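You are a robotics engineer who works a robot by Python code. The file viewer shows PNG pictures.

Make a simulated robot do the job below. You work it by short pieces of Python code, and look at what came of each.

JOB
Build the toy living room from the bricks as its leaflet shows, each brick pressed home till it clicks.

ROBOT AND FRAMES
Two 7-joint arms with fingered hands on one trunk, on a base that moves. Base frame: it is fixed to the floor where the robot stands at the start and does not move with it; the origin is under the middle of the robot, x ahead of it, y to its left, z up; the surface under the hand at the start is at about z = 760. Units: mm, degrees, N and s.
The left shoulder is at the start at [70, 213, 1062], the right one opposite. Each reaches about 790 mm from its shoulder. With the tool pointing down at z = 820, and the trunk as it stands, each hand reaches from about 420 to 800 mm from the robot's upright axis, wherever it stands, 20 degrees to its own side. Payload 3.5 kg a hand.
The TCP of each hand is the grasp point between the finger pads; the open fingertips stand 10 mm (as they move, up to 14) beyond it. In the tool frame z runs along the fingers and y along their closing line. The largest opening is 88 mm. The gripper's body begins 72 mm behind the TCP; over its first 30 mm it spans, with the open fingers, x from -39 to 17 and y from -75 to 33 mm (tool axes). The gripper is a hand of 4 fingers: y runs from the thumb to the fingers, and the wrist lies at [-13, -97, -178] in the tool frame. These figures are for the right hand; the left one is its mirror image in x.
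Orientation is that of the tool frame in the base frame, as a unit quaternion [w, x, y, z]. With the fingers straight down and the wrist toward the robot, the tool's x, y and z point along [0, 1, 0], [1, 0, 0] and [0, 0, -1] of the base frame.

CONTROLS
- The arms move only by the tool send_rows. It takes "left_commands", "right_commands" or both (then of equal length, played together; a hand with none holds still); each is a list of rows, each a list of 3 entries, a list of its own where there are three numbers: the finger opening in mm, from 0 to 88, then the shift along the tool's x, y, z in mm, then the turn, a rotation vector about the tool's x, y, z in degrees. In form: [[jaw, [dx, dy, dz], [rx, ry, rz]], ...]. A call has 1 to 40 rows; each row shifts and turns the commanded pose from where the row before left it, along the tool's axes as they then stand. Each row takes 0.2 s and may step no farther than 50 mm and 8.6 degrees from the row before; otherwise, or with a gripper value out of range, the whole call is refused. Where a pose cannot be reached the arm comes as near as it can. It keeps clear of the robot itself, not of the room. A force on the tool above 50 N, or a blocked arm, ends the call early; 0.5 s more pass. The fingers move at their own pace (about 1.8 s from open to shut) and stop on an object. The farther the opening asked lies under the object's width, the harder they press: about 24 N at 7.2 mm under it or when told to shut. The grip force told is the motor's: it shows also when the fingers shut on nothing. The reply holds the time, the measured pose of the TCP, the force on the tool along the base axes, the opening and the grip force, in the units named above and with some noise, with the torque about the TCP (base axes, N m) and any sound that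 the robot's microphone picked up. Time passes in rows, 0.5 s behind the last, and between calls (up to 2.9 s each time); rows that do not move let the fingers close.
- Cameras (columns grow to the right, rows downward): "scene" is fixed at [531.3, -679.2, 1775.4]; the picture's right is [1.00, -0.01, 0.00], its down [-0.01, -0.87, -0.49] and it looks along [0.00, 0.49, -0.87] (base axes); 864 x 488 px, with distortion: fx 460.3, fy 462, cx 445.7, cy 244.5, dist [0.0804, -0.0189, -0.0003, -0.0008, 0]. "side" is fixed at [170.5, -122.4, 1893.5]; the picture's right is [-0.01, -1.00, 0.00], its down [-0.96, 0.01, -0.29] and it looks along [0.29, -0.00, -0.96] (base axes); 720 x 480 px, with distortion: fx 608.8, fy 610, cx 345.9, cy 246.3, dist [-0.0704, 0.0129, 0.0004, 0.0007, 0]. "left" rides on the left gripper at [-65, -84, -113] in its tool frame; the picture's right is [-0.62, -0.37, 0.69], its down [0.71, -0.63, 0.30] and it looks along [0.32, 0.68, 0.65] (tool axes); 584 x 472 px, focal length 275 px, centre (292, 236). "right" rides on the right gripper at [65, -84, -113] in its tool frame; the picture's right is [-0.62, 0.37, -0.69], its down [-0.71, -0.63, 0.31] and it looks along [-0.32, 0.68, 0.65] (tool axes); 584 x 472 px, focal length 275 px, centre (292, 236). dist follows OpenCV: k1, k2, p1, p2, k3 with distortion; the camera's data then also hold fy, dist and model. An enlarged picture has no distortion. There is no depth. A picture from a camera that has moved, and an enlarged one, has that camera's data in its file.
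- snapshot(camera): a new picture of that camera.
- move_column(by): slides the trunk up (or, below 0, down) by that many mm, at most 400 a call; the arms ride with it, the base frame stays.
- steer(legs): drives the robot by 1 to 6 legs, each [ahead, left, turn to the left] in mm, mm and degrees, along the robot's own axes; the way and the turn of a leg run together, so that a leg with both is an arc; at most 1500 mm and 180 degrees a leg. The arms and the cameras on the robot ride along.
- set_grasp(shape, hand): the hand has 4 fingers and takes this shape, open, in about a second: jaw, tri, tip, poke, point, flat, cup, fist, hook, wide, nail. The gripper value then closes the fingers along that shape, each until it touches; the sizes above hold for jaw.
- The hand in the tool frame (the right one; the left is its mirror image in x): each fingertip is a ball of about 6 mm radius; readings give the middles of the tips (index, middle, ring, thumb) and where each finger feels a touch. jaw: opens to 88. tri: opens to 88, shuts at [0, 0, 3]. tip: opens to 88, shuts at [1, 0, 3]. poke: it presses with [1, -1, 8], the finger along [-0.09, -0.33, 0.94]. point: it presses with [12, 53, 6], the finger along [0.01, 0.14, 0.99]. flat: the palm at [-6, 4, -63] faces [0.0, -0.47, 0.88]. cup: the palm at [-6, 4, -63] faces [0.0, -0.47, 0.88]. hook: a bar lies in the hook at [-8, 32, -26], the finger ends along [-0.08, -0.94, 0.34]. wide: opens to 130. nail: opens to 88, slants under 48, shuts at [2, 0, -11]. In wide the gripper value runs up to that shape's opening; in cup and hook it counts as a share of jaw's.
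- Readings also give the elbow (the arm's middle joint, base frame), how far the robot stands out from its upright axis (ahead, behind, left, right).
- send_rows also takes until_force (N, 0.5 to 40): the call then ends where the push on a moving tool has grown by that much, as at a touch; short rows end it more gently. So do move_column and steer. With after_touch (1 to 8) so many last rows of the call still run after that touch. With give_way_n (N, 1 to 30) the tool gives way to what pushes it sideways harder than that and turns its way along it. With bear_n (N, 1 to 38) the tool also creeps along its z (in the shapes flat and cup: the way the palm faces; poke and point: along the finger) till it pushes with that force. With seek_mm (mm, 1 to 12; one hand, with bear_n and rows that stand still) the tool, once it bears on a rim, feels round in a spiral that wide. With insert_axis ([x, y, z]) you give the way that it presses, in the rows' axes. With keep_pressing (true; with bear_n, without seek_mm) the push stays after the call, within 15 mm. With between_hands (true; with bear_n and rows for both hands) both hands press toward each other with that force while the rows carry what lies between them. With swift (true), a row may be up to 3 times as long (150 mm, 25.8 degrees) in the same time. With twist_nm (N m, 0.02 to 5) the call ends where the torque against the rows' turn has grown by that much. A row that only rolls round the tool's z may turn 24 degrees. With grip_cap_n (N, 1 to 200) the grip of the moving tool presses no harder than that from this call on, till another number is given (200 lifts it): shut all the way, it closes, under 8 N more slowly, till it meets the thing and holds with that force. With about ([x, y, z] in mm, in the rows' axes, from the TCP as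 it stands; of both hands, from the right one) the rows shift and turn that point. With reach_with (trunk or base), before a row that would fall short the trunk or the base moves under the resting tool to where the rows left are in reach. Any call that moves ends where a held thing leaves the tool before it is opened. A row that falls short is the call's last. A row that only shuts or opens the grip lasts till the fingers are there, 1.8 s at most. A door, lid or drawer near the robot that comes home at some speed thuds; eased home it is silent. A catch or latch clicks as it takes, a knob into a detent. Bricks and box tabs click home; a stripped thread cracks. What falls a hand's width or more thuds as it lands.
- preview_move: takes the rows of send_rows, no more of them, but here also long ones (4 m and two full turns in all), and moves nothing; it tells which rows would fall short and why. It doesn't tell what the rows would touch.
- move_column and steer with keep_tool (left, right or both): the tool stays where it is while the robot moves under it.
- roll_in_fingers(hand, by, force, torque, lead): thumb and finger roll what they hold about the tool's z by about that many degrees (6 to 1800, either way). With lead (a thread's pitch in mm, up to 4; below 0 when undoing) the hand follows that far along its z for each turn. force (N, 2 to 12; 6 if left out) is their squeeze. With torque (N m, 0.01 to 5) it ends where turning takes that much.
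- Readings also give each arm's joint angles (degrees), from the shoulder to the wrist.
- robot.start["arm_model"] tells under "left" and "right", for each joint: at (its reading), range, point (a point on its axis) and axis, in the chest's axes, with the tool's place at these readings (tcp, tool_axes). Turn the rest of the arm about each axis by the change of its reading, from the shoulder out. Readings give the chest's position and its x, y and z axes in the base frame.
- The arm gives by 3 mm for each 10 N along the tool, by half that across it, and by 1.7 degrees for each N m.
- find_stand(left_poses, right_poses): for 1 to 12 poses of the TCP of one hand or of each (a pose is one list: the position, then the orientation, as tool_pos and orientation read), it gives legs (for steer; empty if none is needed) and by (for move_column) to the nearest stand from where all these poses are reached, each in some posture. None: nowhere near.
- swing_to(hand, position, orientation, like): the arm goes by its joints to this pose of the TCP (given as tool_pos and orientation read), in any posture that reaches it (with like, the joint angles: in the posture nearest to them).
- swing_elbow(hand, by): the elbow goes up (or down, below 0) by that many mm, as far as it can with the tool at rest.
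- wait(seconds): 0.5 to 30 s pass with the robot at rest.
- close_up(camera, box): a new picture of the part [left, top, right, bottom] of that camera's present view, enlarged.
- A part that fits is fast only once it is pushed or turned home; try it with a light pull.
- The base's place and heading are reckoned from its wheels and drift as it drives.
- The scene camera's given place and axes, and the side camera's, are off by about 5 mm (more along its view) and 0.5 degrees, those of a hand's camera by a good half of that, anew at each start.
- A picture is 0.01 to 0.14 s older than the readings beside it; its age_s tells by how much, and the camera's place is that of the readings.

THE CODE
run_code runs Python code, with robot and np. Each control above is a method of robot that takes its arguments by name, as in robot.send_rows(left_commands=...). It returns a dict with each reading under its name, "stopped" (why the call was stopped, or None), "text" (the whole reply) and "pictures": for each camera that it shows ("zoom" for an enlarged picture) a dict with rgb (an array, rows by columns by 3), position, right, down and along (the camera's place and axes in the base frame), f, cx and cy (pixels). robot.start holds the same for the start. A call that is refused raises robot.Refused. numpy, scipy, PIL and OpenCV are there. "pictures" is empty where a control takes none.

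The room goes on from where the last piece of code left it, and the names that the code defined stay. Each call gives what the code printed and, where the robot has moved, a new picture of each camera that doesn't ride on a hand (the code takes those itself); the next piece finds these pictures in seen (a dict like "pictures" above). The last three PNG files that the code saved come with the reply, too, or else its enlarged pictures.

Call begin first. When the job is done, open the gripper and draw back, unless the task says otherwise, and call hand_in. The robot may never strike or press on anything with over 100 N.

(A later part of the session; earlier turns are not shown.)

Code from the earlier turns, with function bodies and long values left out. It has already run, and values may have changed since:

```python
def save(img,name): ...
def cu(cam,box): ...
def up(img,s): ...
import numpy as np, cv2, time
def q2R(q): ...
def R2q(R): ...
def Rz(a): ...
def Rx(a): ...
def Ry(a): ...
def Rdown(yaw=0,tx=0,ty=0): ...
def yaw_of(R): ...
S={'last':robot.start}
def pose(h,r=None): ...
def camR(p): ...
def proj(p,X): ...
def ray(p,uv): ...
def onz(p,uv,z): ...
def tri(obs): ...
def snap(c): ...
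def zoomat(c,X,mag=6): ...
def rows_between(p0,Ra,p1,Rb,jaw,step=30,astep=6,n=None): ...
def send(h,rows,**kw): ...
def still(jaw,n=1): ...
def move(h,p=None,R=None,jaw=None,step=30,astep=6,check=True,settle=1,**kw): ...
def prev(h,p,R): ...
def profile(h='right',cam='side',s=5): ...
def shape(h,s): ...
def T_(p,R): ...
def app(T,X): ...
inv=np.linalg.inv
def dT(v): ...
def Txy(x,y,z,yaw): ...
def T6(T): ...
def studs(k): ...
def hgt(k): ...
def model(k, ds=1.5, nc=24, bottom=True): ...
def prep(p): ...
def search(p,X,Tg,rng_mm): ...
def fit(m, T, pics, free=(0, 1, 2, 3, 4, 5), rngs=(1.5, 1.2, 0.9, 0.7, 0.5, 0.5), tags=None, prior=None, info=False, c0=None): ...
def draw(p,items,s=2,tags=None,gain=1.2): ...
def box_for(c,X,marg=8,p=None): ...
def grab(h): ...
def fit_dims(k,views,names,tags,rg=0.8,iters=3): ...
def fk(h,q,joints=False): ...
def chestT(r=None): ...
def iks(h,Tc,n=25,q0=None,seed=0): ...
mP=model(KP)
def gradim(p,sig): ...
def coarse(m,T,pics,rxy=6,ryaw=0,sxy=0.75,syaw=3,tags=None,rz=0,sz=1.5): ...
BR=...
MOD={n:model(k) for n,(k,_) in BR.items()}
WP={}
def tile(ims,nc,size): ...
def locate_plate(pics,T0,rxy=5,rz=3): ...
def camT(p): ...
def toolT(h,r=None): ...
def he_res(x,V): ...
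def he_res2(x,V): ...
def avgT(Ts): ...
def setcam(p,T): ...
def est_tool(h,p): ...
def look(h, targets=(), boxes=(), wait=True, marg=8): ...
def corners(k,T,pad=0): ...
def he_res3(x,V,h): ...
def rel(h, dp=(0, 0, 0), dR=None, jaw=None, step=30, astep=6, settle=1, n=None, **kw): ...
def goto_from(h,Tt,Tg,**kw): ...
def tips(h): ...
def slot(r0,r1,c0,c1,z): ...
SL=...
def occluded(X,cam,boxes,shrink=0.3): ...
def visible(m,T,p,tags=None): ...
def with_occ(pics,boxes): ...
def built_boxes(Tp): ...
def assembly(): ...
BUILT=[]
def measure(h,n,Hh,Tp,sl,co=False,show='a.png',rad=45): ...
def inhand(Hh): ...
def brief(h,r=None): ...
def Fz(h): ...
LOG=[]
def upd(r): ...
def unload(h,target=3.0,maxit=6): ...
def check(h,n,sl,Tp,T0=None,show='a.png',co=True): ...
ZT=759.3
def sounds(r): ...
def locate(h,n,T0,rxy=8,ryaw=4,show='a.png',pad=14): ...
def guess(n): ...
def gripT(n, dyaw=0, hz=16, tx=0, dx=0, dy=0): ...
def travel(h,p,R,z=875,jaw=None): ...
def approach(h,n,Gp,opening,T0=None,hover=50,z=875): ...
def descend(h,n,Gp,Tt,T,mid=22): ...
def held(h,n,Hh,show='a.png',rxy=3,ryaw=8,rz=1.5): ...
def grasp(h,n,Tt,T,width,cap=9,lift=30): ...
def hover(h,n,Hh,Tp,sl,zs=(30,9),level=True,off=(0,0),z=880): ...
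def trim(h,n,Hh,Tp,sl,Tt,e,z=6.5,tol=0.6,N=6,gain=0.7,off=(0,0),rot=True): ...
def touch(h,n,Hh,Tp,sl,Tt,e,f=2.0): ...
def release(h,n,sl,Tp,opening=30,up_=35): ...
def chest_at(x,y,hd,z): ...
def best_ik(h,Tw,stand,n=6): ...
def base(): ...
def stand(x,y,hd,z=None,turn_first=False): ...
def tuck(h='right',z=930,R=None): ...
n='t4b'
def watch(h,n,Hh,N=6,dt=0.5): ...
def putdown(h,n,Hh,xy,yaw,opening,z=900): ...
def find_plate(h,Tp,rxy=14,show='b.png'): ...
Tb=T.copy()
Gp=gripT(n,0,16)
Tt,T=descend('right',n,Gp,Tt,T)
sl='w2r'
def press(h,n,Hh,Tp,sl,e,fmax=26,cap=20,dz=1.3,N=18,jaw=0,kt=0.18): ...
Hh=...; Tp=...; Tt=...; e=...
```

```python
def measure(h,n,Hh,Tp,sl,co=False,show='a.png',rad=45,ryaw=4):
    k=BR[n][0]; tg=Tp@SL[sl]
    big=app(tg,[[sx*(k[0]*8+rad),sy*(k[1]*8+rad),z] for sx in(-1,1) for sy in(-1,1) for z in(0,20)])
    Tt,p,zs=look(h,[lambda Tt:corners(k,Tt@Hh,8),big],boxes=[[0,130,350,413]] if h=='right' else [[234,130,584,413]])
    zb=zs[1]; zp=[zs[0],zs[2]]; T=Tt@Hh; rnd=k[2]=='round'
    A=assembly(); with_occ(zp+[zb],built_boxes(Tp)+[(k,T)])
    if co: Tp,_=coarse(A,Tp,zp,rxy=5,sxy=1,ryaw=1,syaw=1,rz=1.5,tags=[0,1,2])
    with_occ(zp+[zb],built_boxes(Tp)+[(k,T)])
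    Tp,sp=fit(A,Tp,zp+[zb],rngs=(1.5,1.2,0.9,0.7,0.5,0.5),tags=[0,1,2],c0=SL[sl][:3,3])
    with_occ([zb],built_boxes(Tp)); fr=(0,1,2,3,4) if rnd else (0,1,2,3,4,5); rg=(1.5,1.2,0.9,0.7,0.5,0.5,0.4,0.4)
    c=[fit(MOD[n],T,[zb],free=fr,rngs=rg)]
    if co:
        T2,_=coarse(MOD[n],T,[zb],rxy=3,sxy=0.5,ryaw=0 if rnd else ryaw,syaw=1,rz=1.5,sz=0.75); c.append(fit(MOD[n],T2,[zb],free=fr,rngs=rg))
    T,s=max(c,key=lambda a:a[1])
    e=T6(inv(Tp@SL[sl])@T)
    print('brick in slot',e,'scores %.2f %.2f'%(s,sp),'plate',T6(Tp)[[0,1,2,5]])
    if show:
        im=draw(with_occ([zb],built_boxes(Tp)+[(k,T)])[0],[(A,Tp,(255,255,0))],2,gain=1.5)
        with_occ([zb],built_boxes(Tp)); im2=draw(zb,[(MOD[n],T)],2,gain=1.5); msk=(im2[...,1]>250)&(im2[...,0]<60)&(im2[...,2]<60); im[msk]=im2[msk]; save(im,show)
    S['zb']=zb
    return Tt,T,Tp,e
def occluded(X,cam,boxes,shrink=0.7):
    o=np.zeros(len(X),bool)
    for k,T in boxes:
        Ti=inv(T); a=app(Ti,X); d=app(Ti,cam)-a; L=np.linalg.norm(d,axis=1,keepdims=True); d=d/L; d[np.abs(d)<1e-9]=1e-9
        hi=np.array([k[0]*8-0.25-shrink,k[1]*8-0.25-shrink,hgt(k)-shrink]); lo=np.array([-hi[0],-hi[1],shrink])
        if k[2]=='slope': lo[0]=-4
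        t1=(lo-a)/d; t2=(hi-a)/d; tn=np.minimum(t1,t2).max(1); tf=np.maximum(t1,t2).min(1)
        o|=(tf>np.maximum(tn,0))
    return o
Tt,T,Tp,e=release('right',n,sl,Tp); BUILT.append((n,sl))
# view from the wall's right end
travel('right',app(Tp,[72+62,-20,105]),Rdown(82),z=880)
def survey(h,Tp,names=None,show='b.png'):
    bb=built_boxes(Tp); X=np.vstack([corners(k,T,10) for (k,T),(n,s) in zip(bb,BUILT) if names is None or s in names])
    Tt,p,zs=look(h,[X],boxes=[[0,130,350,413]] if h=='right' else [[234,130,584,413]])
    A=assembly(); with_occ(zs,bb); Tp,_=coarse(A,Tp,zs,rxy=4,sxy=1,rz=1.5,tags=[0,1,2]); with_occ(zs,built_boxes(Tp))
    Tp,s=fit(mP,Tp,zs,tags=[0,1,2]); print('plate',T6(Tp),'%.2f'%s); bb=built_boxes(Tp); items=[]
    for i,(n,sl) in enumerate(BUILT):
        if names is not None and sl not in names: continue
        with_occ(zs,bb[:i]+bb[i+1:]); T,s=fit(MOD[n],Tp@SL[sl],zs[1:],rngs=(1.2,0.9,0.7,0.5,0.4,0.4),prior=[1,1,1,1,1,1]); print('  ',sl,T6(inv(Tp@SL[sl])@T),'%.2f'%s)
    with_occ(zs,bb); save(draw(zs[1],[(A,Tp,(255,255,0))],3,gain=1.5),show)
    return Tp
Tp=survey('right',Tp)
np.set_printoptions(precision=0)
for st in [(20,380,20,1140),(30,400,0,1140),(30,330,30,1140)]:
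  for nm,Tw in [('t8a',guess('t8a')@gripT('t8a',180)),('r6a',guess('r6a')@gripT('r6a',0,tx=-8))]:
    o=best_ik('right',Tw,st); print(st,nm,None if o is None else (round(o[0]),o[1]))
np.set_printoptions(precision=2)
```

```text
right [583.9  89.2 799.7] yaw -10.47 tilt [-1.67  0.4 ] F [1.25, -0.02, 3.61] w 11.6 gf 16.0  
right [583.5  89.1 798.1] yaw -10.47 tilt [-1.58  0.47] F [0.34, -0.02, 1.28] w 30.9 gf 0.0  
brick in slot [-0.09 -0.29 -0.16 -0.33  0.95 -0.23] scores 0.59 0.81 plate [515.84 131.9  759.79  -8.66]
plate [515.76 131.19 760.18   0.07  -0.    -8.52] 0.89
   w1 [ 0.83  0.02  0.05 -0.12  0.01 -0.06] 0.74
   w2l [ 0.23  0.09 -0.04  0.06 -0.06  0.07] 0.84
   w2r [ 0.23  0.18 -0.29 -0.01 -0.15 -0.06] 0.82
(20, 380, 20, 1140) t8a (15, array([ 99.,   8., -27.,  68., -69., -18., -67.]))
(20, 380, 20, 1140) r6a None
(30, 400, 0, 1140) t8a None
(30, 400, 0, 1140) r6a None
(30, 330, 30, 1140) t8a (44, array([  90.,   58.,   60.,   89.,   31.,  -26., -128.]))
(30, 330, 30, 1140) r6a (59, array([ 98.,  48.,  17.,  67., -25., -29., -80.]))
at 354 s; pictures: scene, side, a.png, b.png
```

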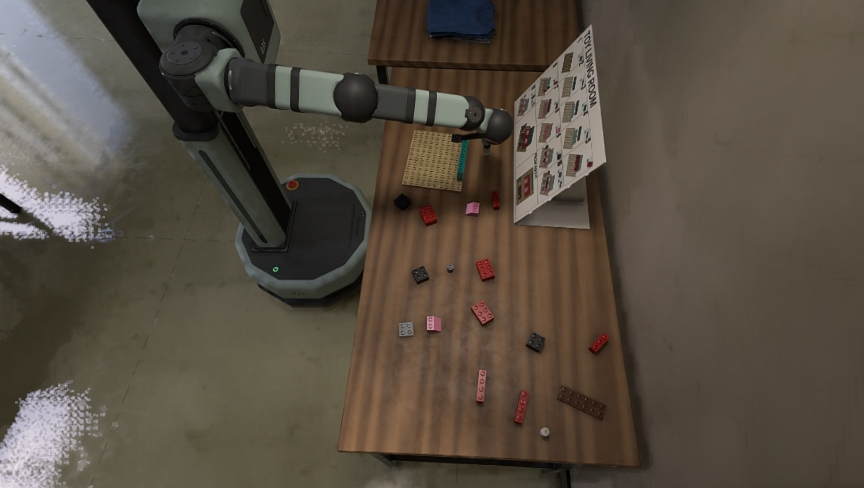

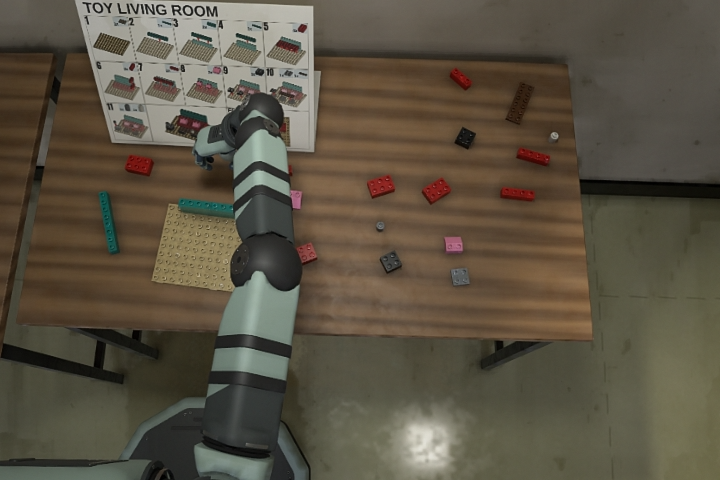

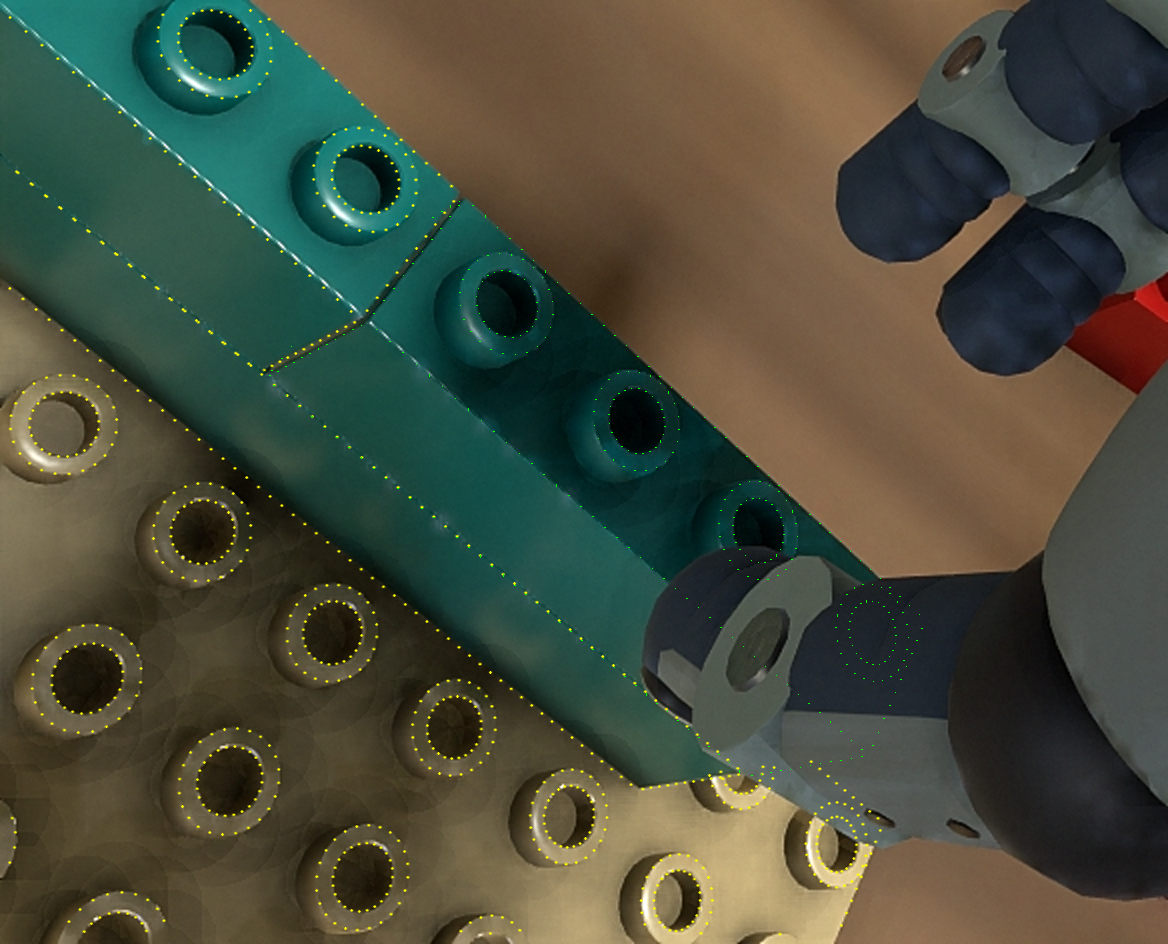

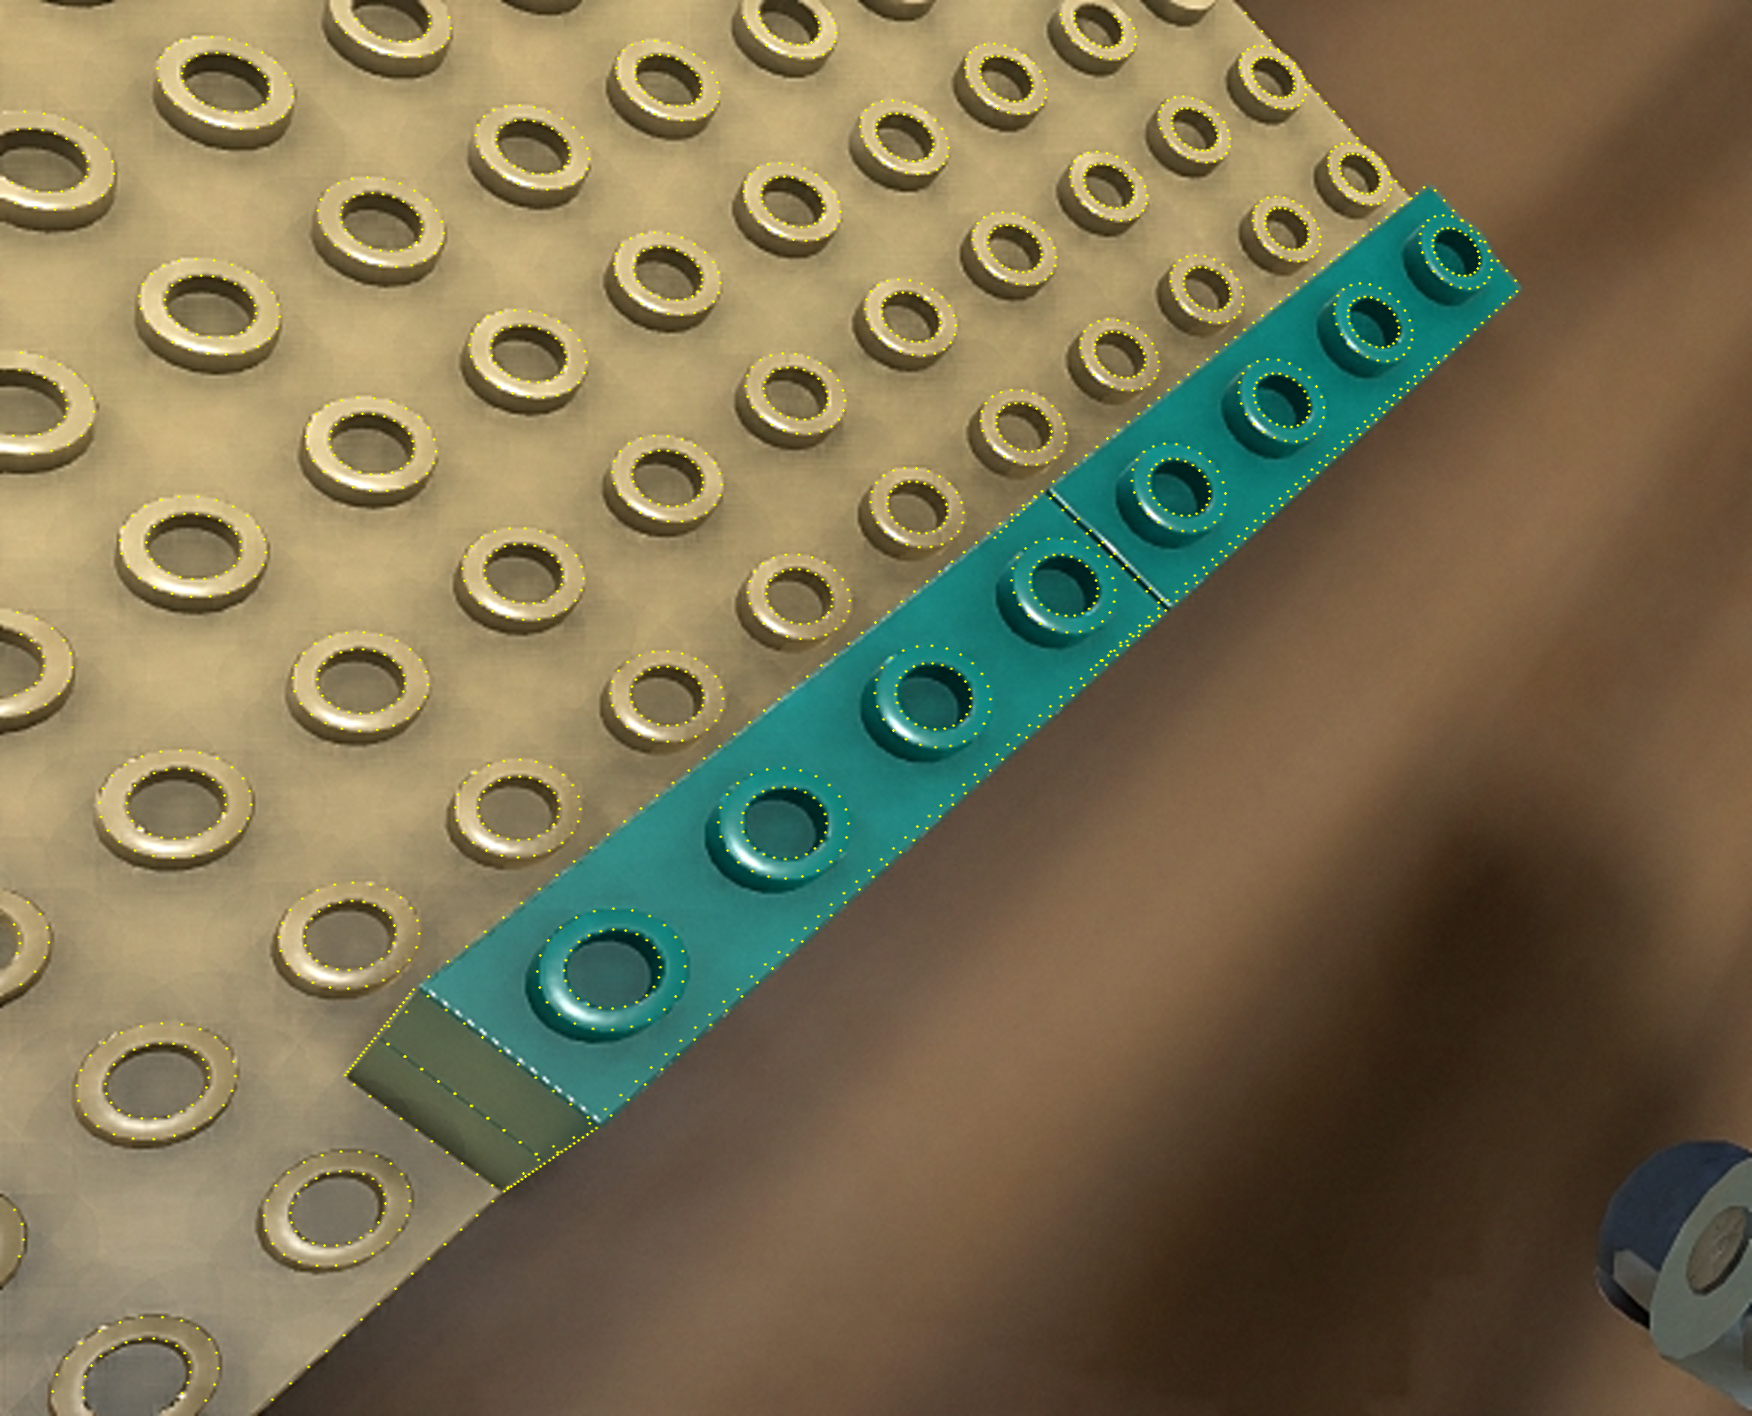

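```python
OFF=np.array([-0.3,-9.3])
def approach(h,n,Gp,opening,T0=None,hover=50,z=875,rxy=12):
    T0=guess(n) if T0 is None else T0; tg=T0@Gp
    travel(h,tg[:3,3]+[0,0,hover],tg[:3,:3],z=z,jaw=opening)
    Tt,T,s=locate(h,n,T0,rxy=rxy,pad=rxy+6); assert s>0.4,s
    print('offset from survey',T[:2,3]-WP[n][:2,3],'joints',S['last'][h+'_joint angles'])
    return Tt,T
travel('right',[520,60,900],Rdown(40),z=900)
stand(30,330,30)
n='t8a'; Gp=gripT(n,180,16)
Tt,T=approach('right',n,Gp,34,z=900)
```

```text
base [ 31.  324.4  29.6] None
t8a at [569.64 334.13 758.77   0.     0.   -74.38] scores 0.43 0.57
offset from survey [ 1.3  -5.65] joints [110.4, 58.0, 41.6, 96.1, 26.6, -29.1, -119.6]
at 364 s; pictures: scene, side, a.png
```

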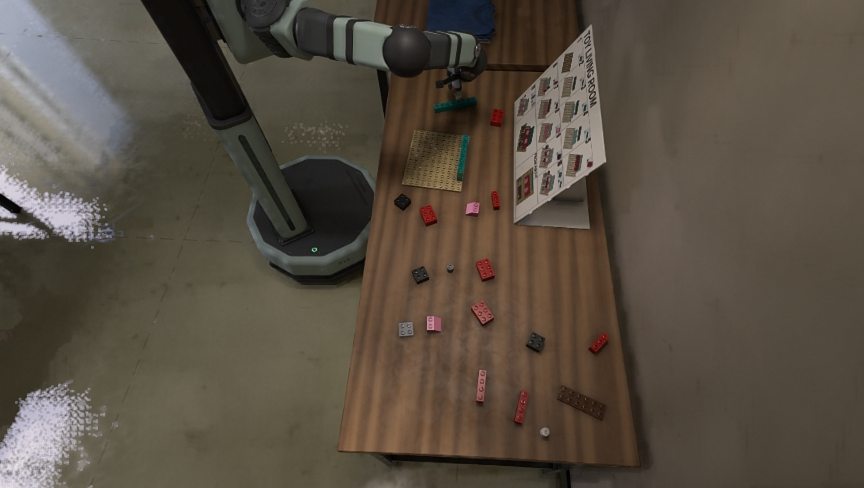

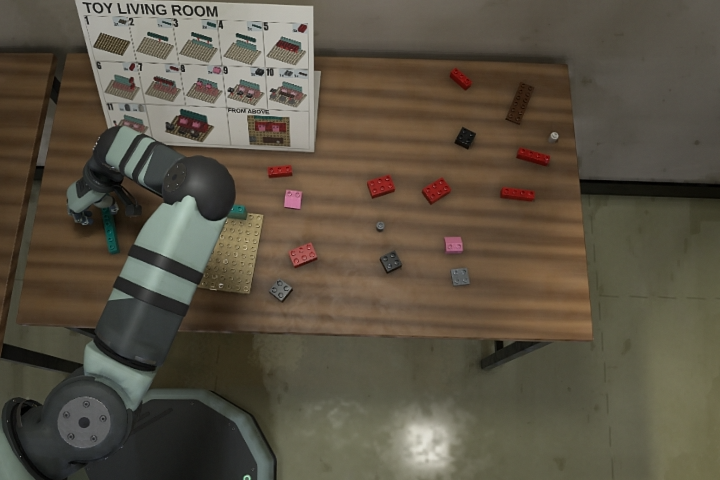

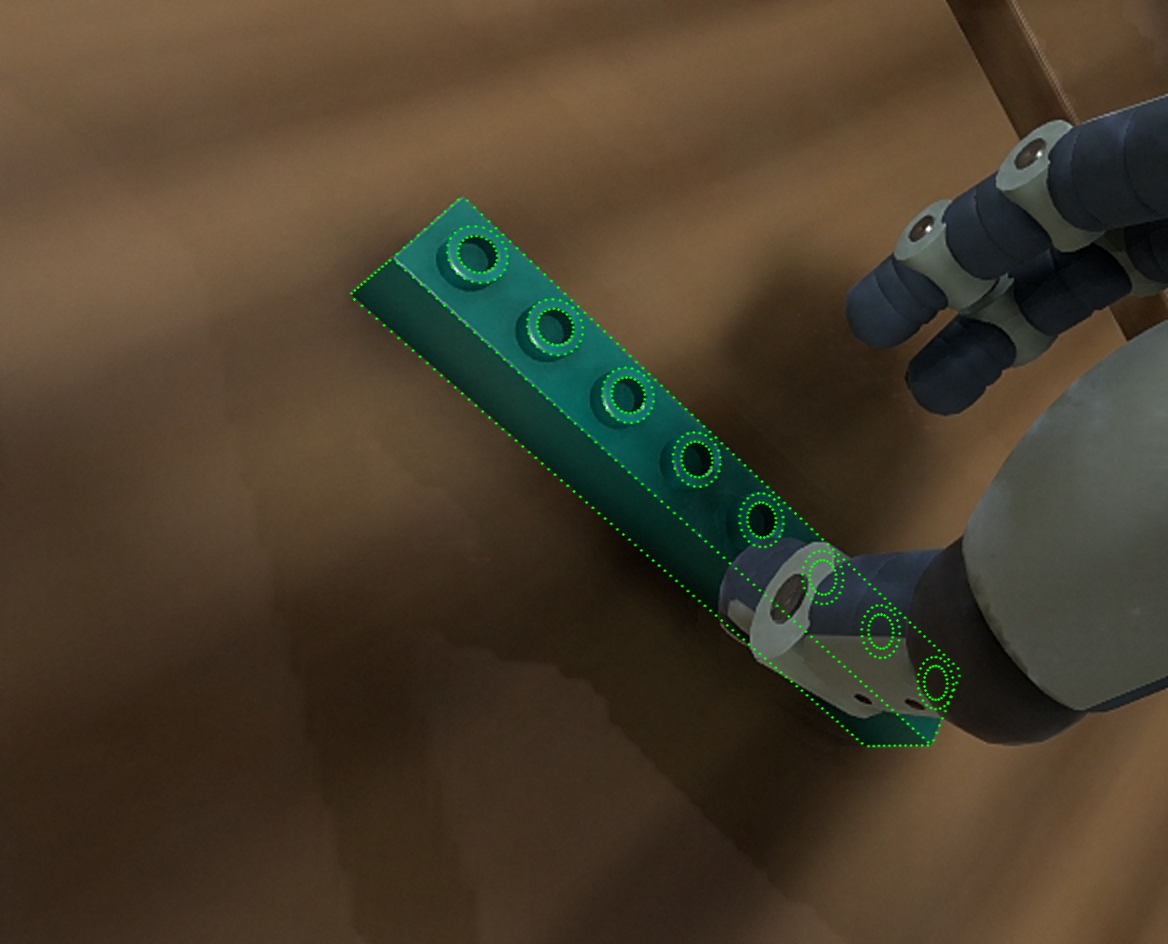

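```python
FLIP=T_([0,0,0],Rz(180))
T=T@FLIP; Gp=gripT(n,0,16)
Tt,T=descend('right',n,Gp,Tt,T)
Hh=grasp('right',n,Tt,T,16,cap=8)
travel('right',[480,60,900],Rdown(-8),z=900); print(S['last']['right_joint angles'])
Tp=find_plate('right',Tp)
sl='w3'
Tt,Hh,Tp,e=hover('right',n,Hh,Tp,sl,zs=(28,9),z=900); print(S['last']['right_joint angles'])
```

```text
t8a at [570.85 334.01 759.7    0.     0.   105.56] scores 0.42 0.57
right [570.7 335.7 776.1] yaw 105.74 tilt [-0.08 -0.24] F [0.8, -0.2, -0.2] w 34.1 gf 0.0  
t8a at [569.55 334.29 758.97   0.     0.   105.53] scores 0.42 0.56
grip error (brick frame) [ 0.23 -1.    1.47]
right [570.5 335.8 776.3] yaw 105.74 tilt [-0.08 -0.24] F [0.0, -0.03, -0.03] w 11.8 gf 8.0  
  tips [[6.3, 8.3, 4.4], [-7.1, 11.1, 3.3], [-21.1, -4.1, -54.4], [0.2, -13.8, 1.6]] ['right_touch: [[7.0, 4.5, 3.6], [-7.5, 7.2, 2.5], -, [0.7, -9.9, 1.1]]']
held [570.47 332.96 759.2   -0.01   0.81 110.43] score 0.59 tool in brick [ 1.48 -0.61 17.3 ]
right [570.1 333.4 806. ] yaw 105.74 tilt [-0.08 -0.24] F [0.3, -0.9, -0.5] w 11.8 gf 8.3  
held [570.93 331.69 788.89  -1.93   1.23 109.74] score 0.60 tool in brick [ 1.46 -0.76 17.34]
Traceback (most recent call last):
  File "code44", line 6, in <module>
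    travel('right',[480,60,900],Rdown(-8),z=900); print(S['last']['right_joint angles'])
    ~~~~~~^^^^^^^^^^^^^^^^^^^^^^^^^^^^^^^^^^^^^^
RuntimeError: right hand would fall short: row 15, 16 (row 15: joint 4, 5 at its end (1 is at the shoulder); short by 7.0 mm and 3.0 degrees; the last pose is in reach with the trunk moved by 50.0 mm; with reach_with the robot looks for a place from which the rows are in reach)
right fingertips at the last pose, as now bent (base frame): [[491.0, 65.0, 897.0], [491.0, 50.0, 898.0], [474.0, 39.0, 956.0], [467.0, 61.0, 899.0]]
at 374 s; pictures: scene, side, a.png
```

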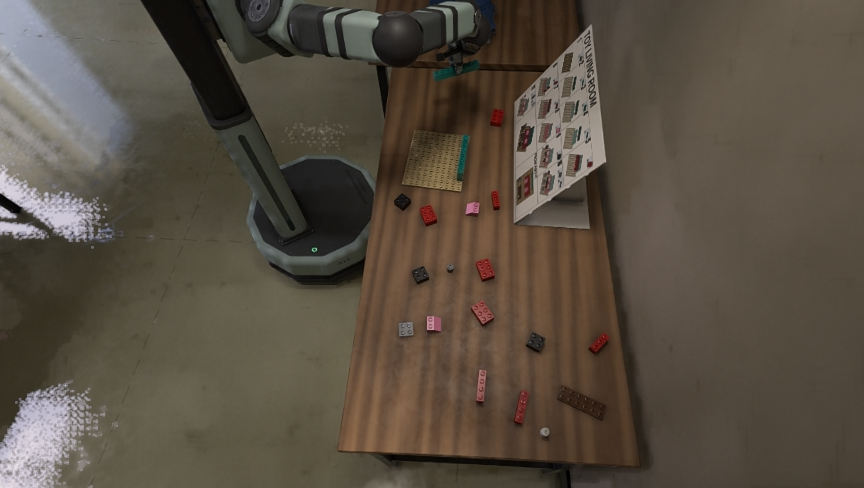

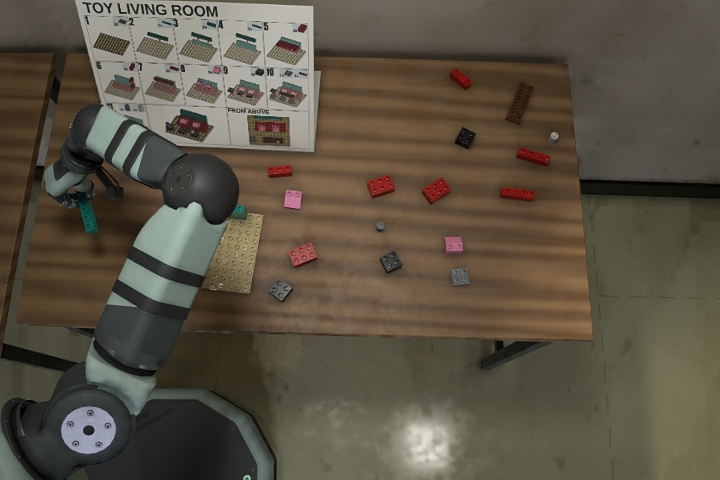

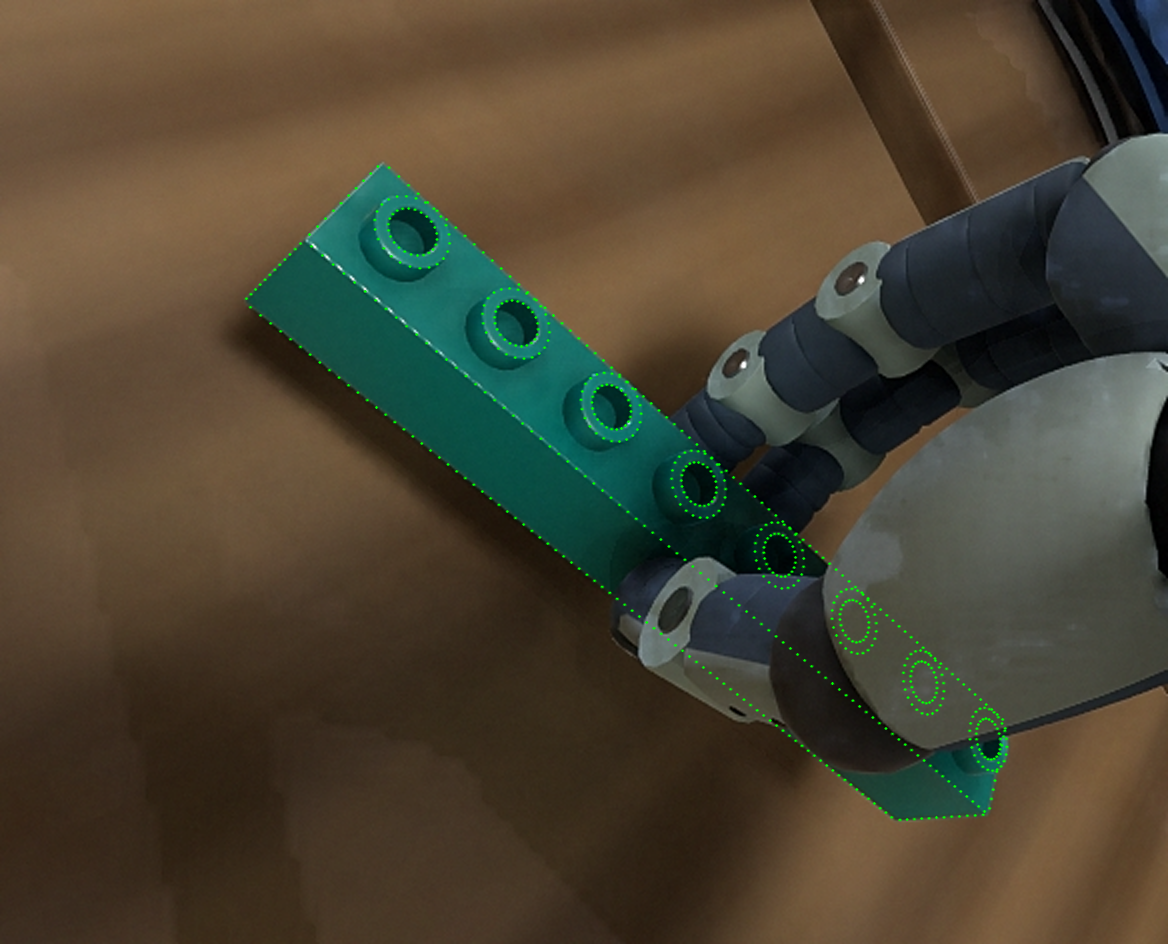

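```python
move('right',[560,70,900],Rdown(-8)); print(S['last']['right_joint angles'])
Tp=find_plate('right',Tp); Hh=held('right',n,Hh)
sl='w3'
Tt,Hh,Tp,e=hover('right',n,Hh,Tp,sl,zs=(28,9),z=900); print(S['last']['right_joint angles'])
```

```text
[106.3, 108.5, 81.8, 129.7, 78.3, 30.8, -35.9]
plate [517.05 134.91 758.49   0.01   0.03  -8.15] moved [1.29 3.72 0.37] 0.53 0.73
held [558.71  67.13 881.3   -1.63   1.05  -4.87] score 0.60 tool in brick [ 1.61 -0.42 17.31]
brick in slot [-1.73  1.67 28.35  1.85 -0.73  3.01] scores 0.59 0.75 plate [517.48 134.56 759.53  -8.15]
right [589.5 124.7 830.8] yaw -14.95 tilt [-0.43 -0.76] F [0.8, 0.4, -0.5] w 12.0 gf 8.3  
brick in slot [-0.53  0.4   8.24 -0.71  0.67 -2.93] scores 0.60 0.78 plate [517.49 134.96 759.98  -8.12]
[97.4, 88.2, 68.5, 122.5, 68.8, 44.0, -16.1]
at 384 s; pictures: scene, side, b.png, a.png
```

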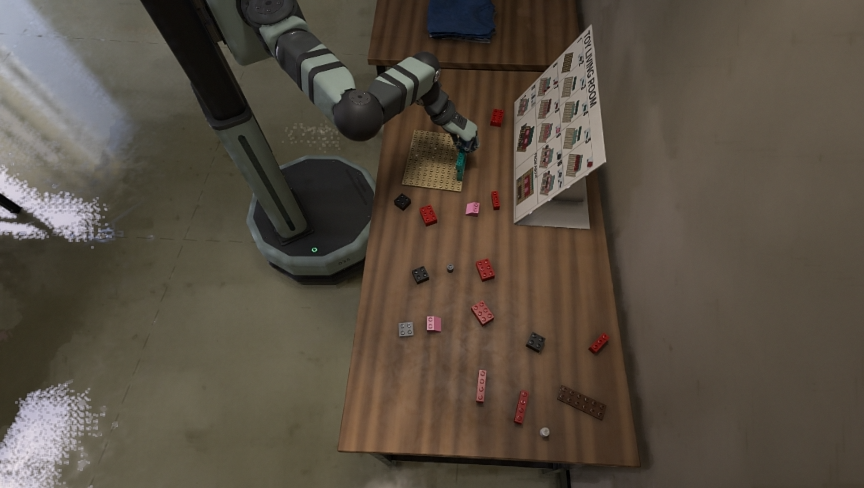

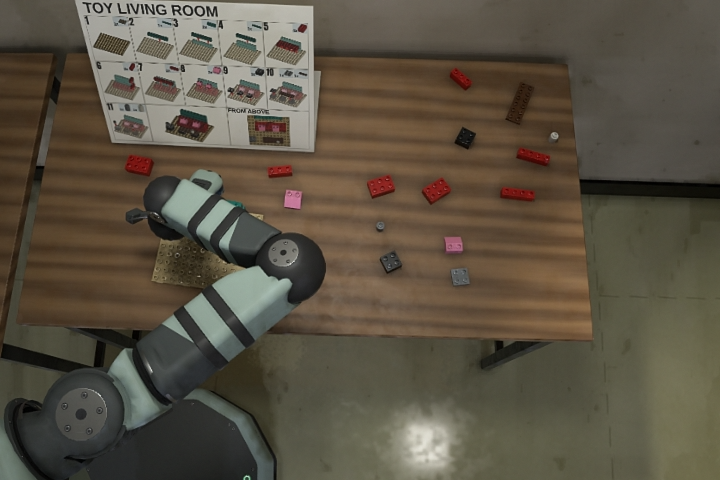

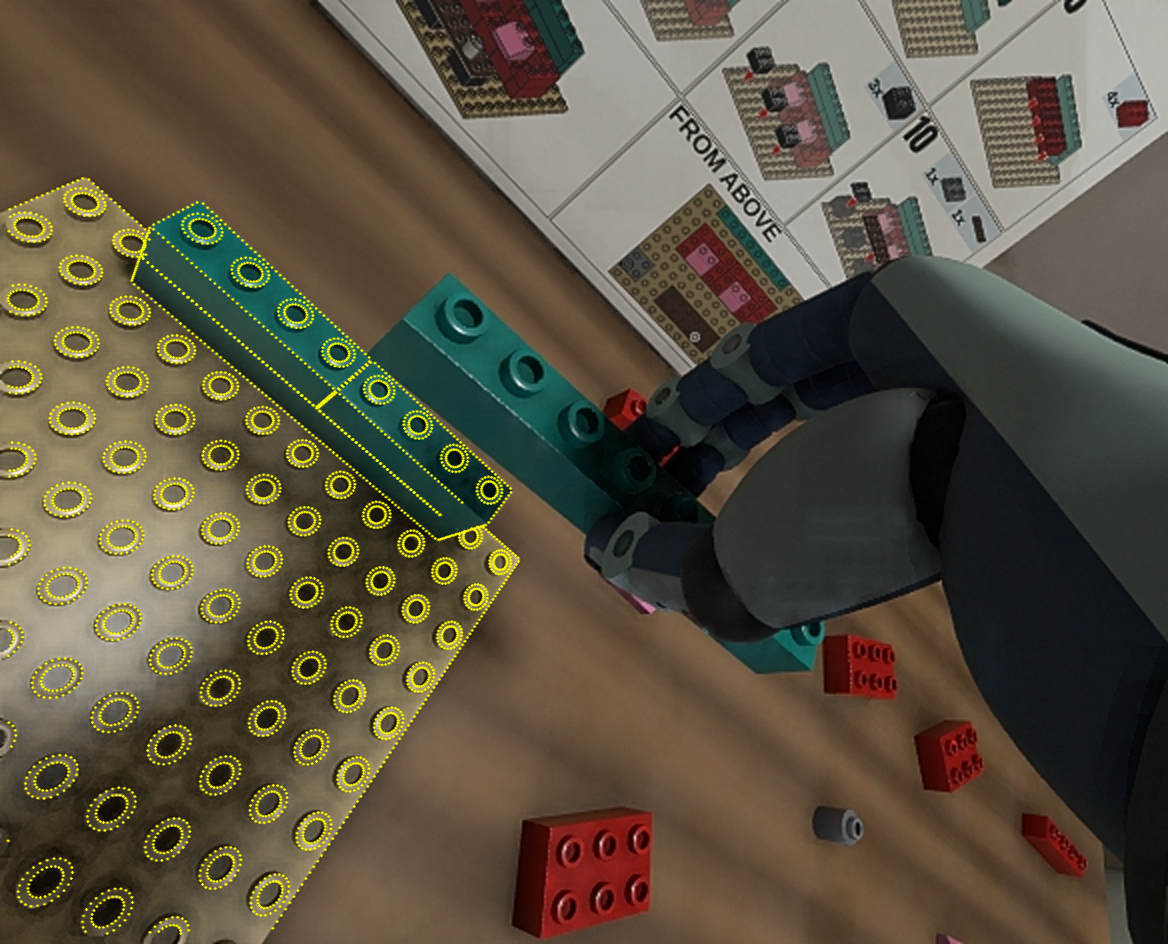

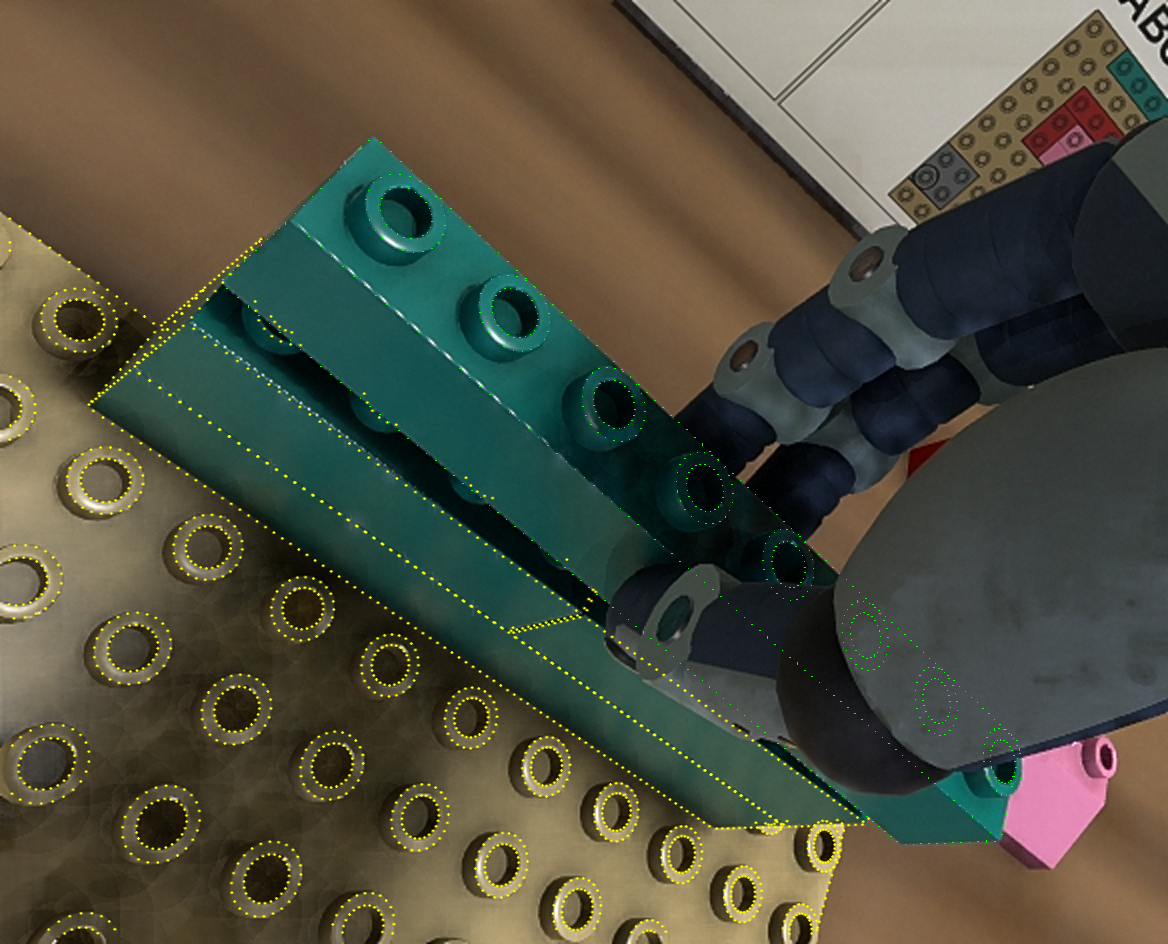

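```python
rel('right',[0,0,0],Rz(1.0))
Tt,T,Tp,e=measure('right',n,Hh,Tp,sl,co=True); Hh=inv(Tt)@T
Tt,Hh,Tp,e=trim('right',n,Hh,Tp,sl,Tt,e,gain=0.6,N=6)
Tt,Hh,Tp,e=touch('right',n,Hh,Tp,sl,Tt,e)
```

```text
brick in slot [ 0.15  0.9   7.64 -0.72  0.69 -1.91] scores 0.60 0.78 plate [517.73 135.18 759.15  -8.14]
brick in slot [ 0.22 -0.26  6.93 -0.8   0.78 -0.61] scores 0.60 0.78 plate [517.6  134.66 759.07  -8.09]
right [590.  124.7 825.7] yaw -12.59 tilt [-0.41 -0.77] F [-0.8, -0.8, 0.4] w 12.7 gf 8.2 STOP: stopped in row 10 (right hand): the force on the tool changed by as much as was asked; the 
brick in slot [ 0.17 -0.06  3.62 -0.09  0.77  0.  ] scores 0.60 0.78 plate [517.08 134.38 759.41  -8.07]
at 389 s; pictures: scene, side, a.png
```

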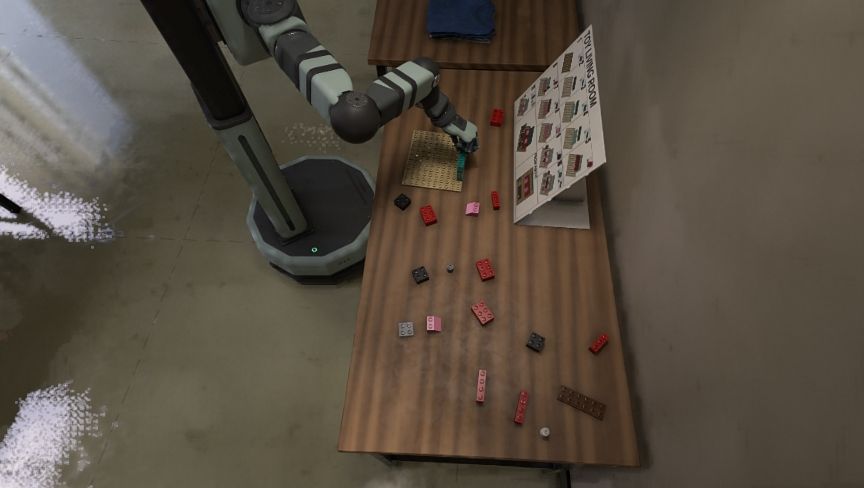

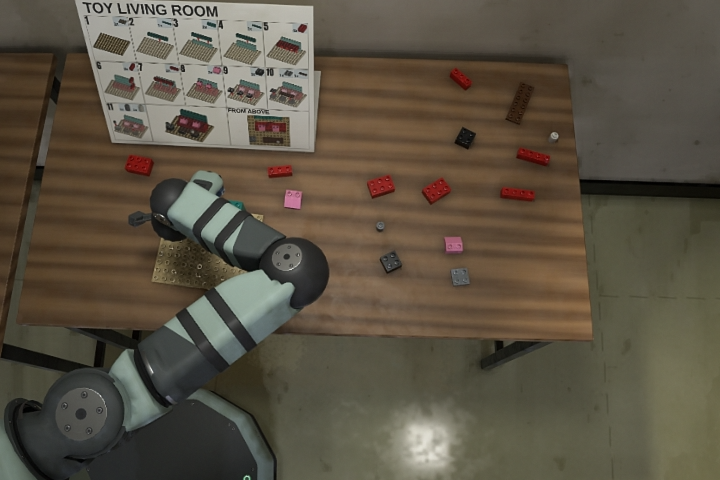

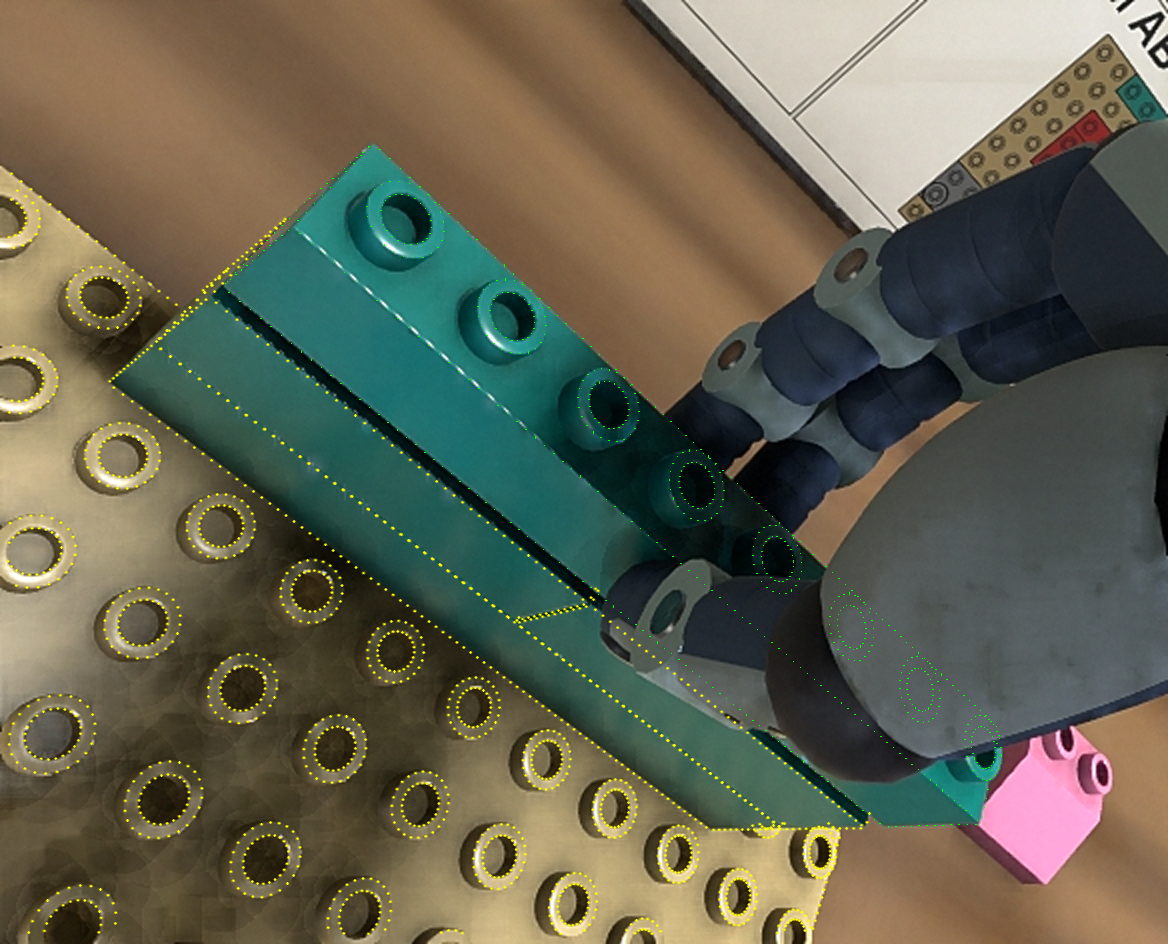

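```python
Tt,Hh,Tp,e,ok=press('right',n,Hh,Tp,sl,e,fmax=28,cap=24,dz=1.4,N=20,kt=0.12); print(ok)
```

```text
right [590.4 125.2 825.2] yaw -12.59 tilt [-0.41 -0.77] F [-0.56, -0.94, 2.8] w 11.6 gf 10.4  
brick in slot [ 0.21 -0.07  3.54 -0.15  2.52 -0.03] scores 0.61 0.78 plate [516.99 134.99 759.38  -8.  ]
right [589.6 125.3 825. ] yaw -12.59 tilt [-0.41 -0.77] F [0.47, -1.24, 3.72] w 11.6 gf 10.0  
brick in slot [ 0.19 -0.05  3.5  -0.13  2.15  0.01] scores 0.61 0.78 plate [516.86 135.17 759.45  -7.98]
right [590.2 125.2 824.1] yaw -12.66 tilt [-0.48 -0.68] F [-0.07, -0.86, 7.29] w 11.7 gf 9.8  
brick in slot [ 0.21 -0.05  3.41 -0.12  2.17  0.04] scores 0.62 0.78 plate [516.65 135.72 759.12  -7.97]
right [590.3 125.3 823.7] yaw -12.66 tilt [-0.57 -0.75] F [-0.76, -0.96, 9.65] w 10.8 gf 15.4  
brick in slot [ 0.18 -0.02  3.32 -0.09  2.62  0.  ] scores 0.61 0.78 plate [516.67 135.7  759.07  -7.98]
right [590.4 125.  823.7] yaw -12.66 tilt [-0.72 -0.57] F [0.17, -0.6, 11.5] w 10.1 gf 17.2  
brick in slot [ 0.18  0.01  3.23 -0.03  2.21  0.05] scores 0.61 0.80 plate [516.35 135.31 759.52  -7.94]
right [590.3 125.5 823.3] yaw -12.59 tilt [-0.72 -0.57] F [0.21, -0.88, 13.98] w 9.3 gf 19.9  
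brick in slot [ 0.12  0.    3.17 -0.06  2.32  0.04] scores 0.60 0.79 plate [516.28 135.36 759.64  -7.95]
right [589.5 127.3 822.3] yaw -12.34 tilt [-0.79 -0.49] F [0.92, 1.83, 14.81] w 11.3 gf 23.1  
brick in slot [ 0.14 -0.02  3.02  0.01  1.42 -0.  ] scores 0.61 0.79 plate [516.45 135.24 759.21  -7.94]
right [589.4 124.5 822.6] yaw -12.91 tilt [-0.82 -0.8 ] F [-0.86, -4.29, 17.67] w 9.4 gf 24.2  
brick in slot [ 0.17 -0.04  2.74 -0.1  -1.38  0.04] scores 0.59 0.78 plate [516.18 135.88 760.26  -7.87]
right [589.4 124.7 822.2] yaw -12.91 tilt [-0.9  -0.71] F [-1.93, -4.73, 20.09] w 9.4 gf 24.2  
brick in slot [ 0.2  -0.03  2.67 -0.08 -1.69  0.06] scores 0.59 0.78 plate [516.24 135.93 760.16  -7.85]
right [590.3 124.3 818.4] yaw -12.91 tilt [-0.9  -0.71] F [-0.56, -5.09, 17.68] w 9.3 gf 24.1  
brick in slot [ 0.25  0.04  0.6  -0.17 -2.21  0.15] scores 0.57 0.78 plate [516.7  135.83 758.77  -7.85]
right [590.3 124.3 818.2] yaw -12.91 tilt [-0.88 -0.55] F [-1.07, -2.96, 19.8] w 9.3 gf 24.0  
brick in slot [ 0.38 -0.02  0.43 -0.15 -2.51  0.09] scores 0.55 0.78 plate [516.71 135.95 758.8   -7.84]
right [590.3 124.9 817.6] yaw -12.91 tilt [-1.02 -0.37] F [-0.99, -3.69, 23.2] w 9.4 gf 24.4  
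  ** t=408.8 ['heard: click']
brick in slot [ 0.21  0.02  0.22 -0.07 -0.97  0.11] scores 0.54 0.77 plate [517.02 136.63 759.09  -7.84]
True
at 409 s; pictures: scene, side, a.png
```

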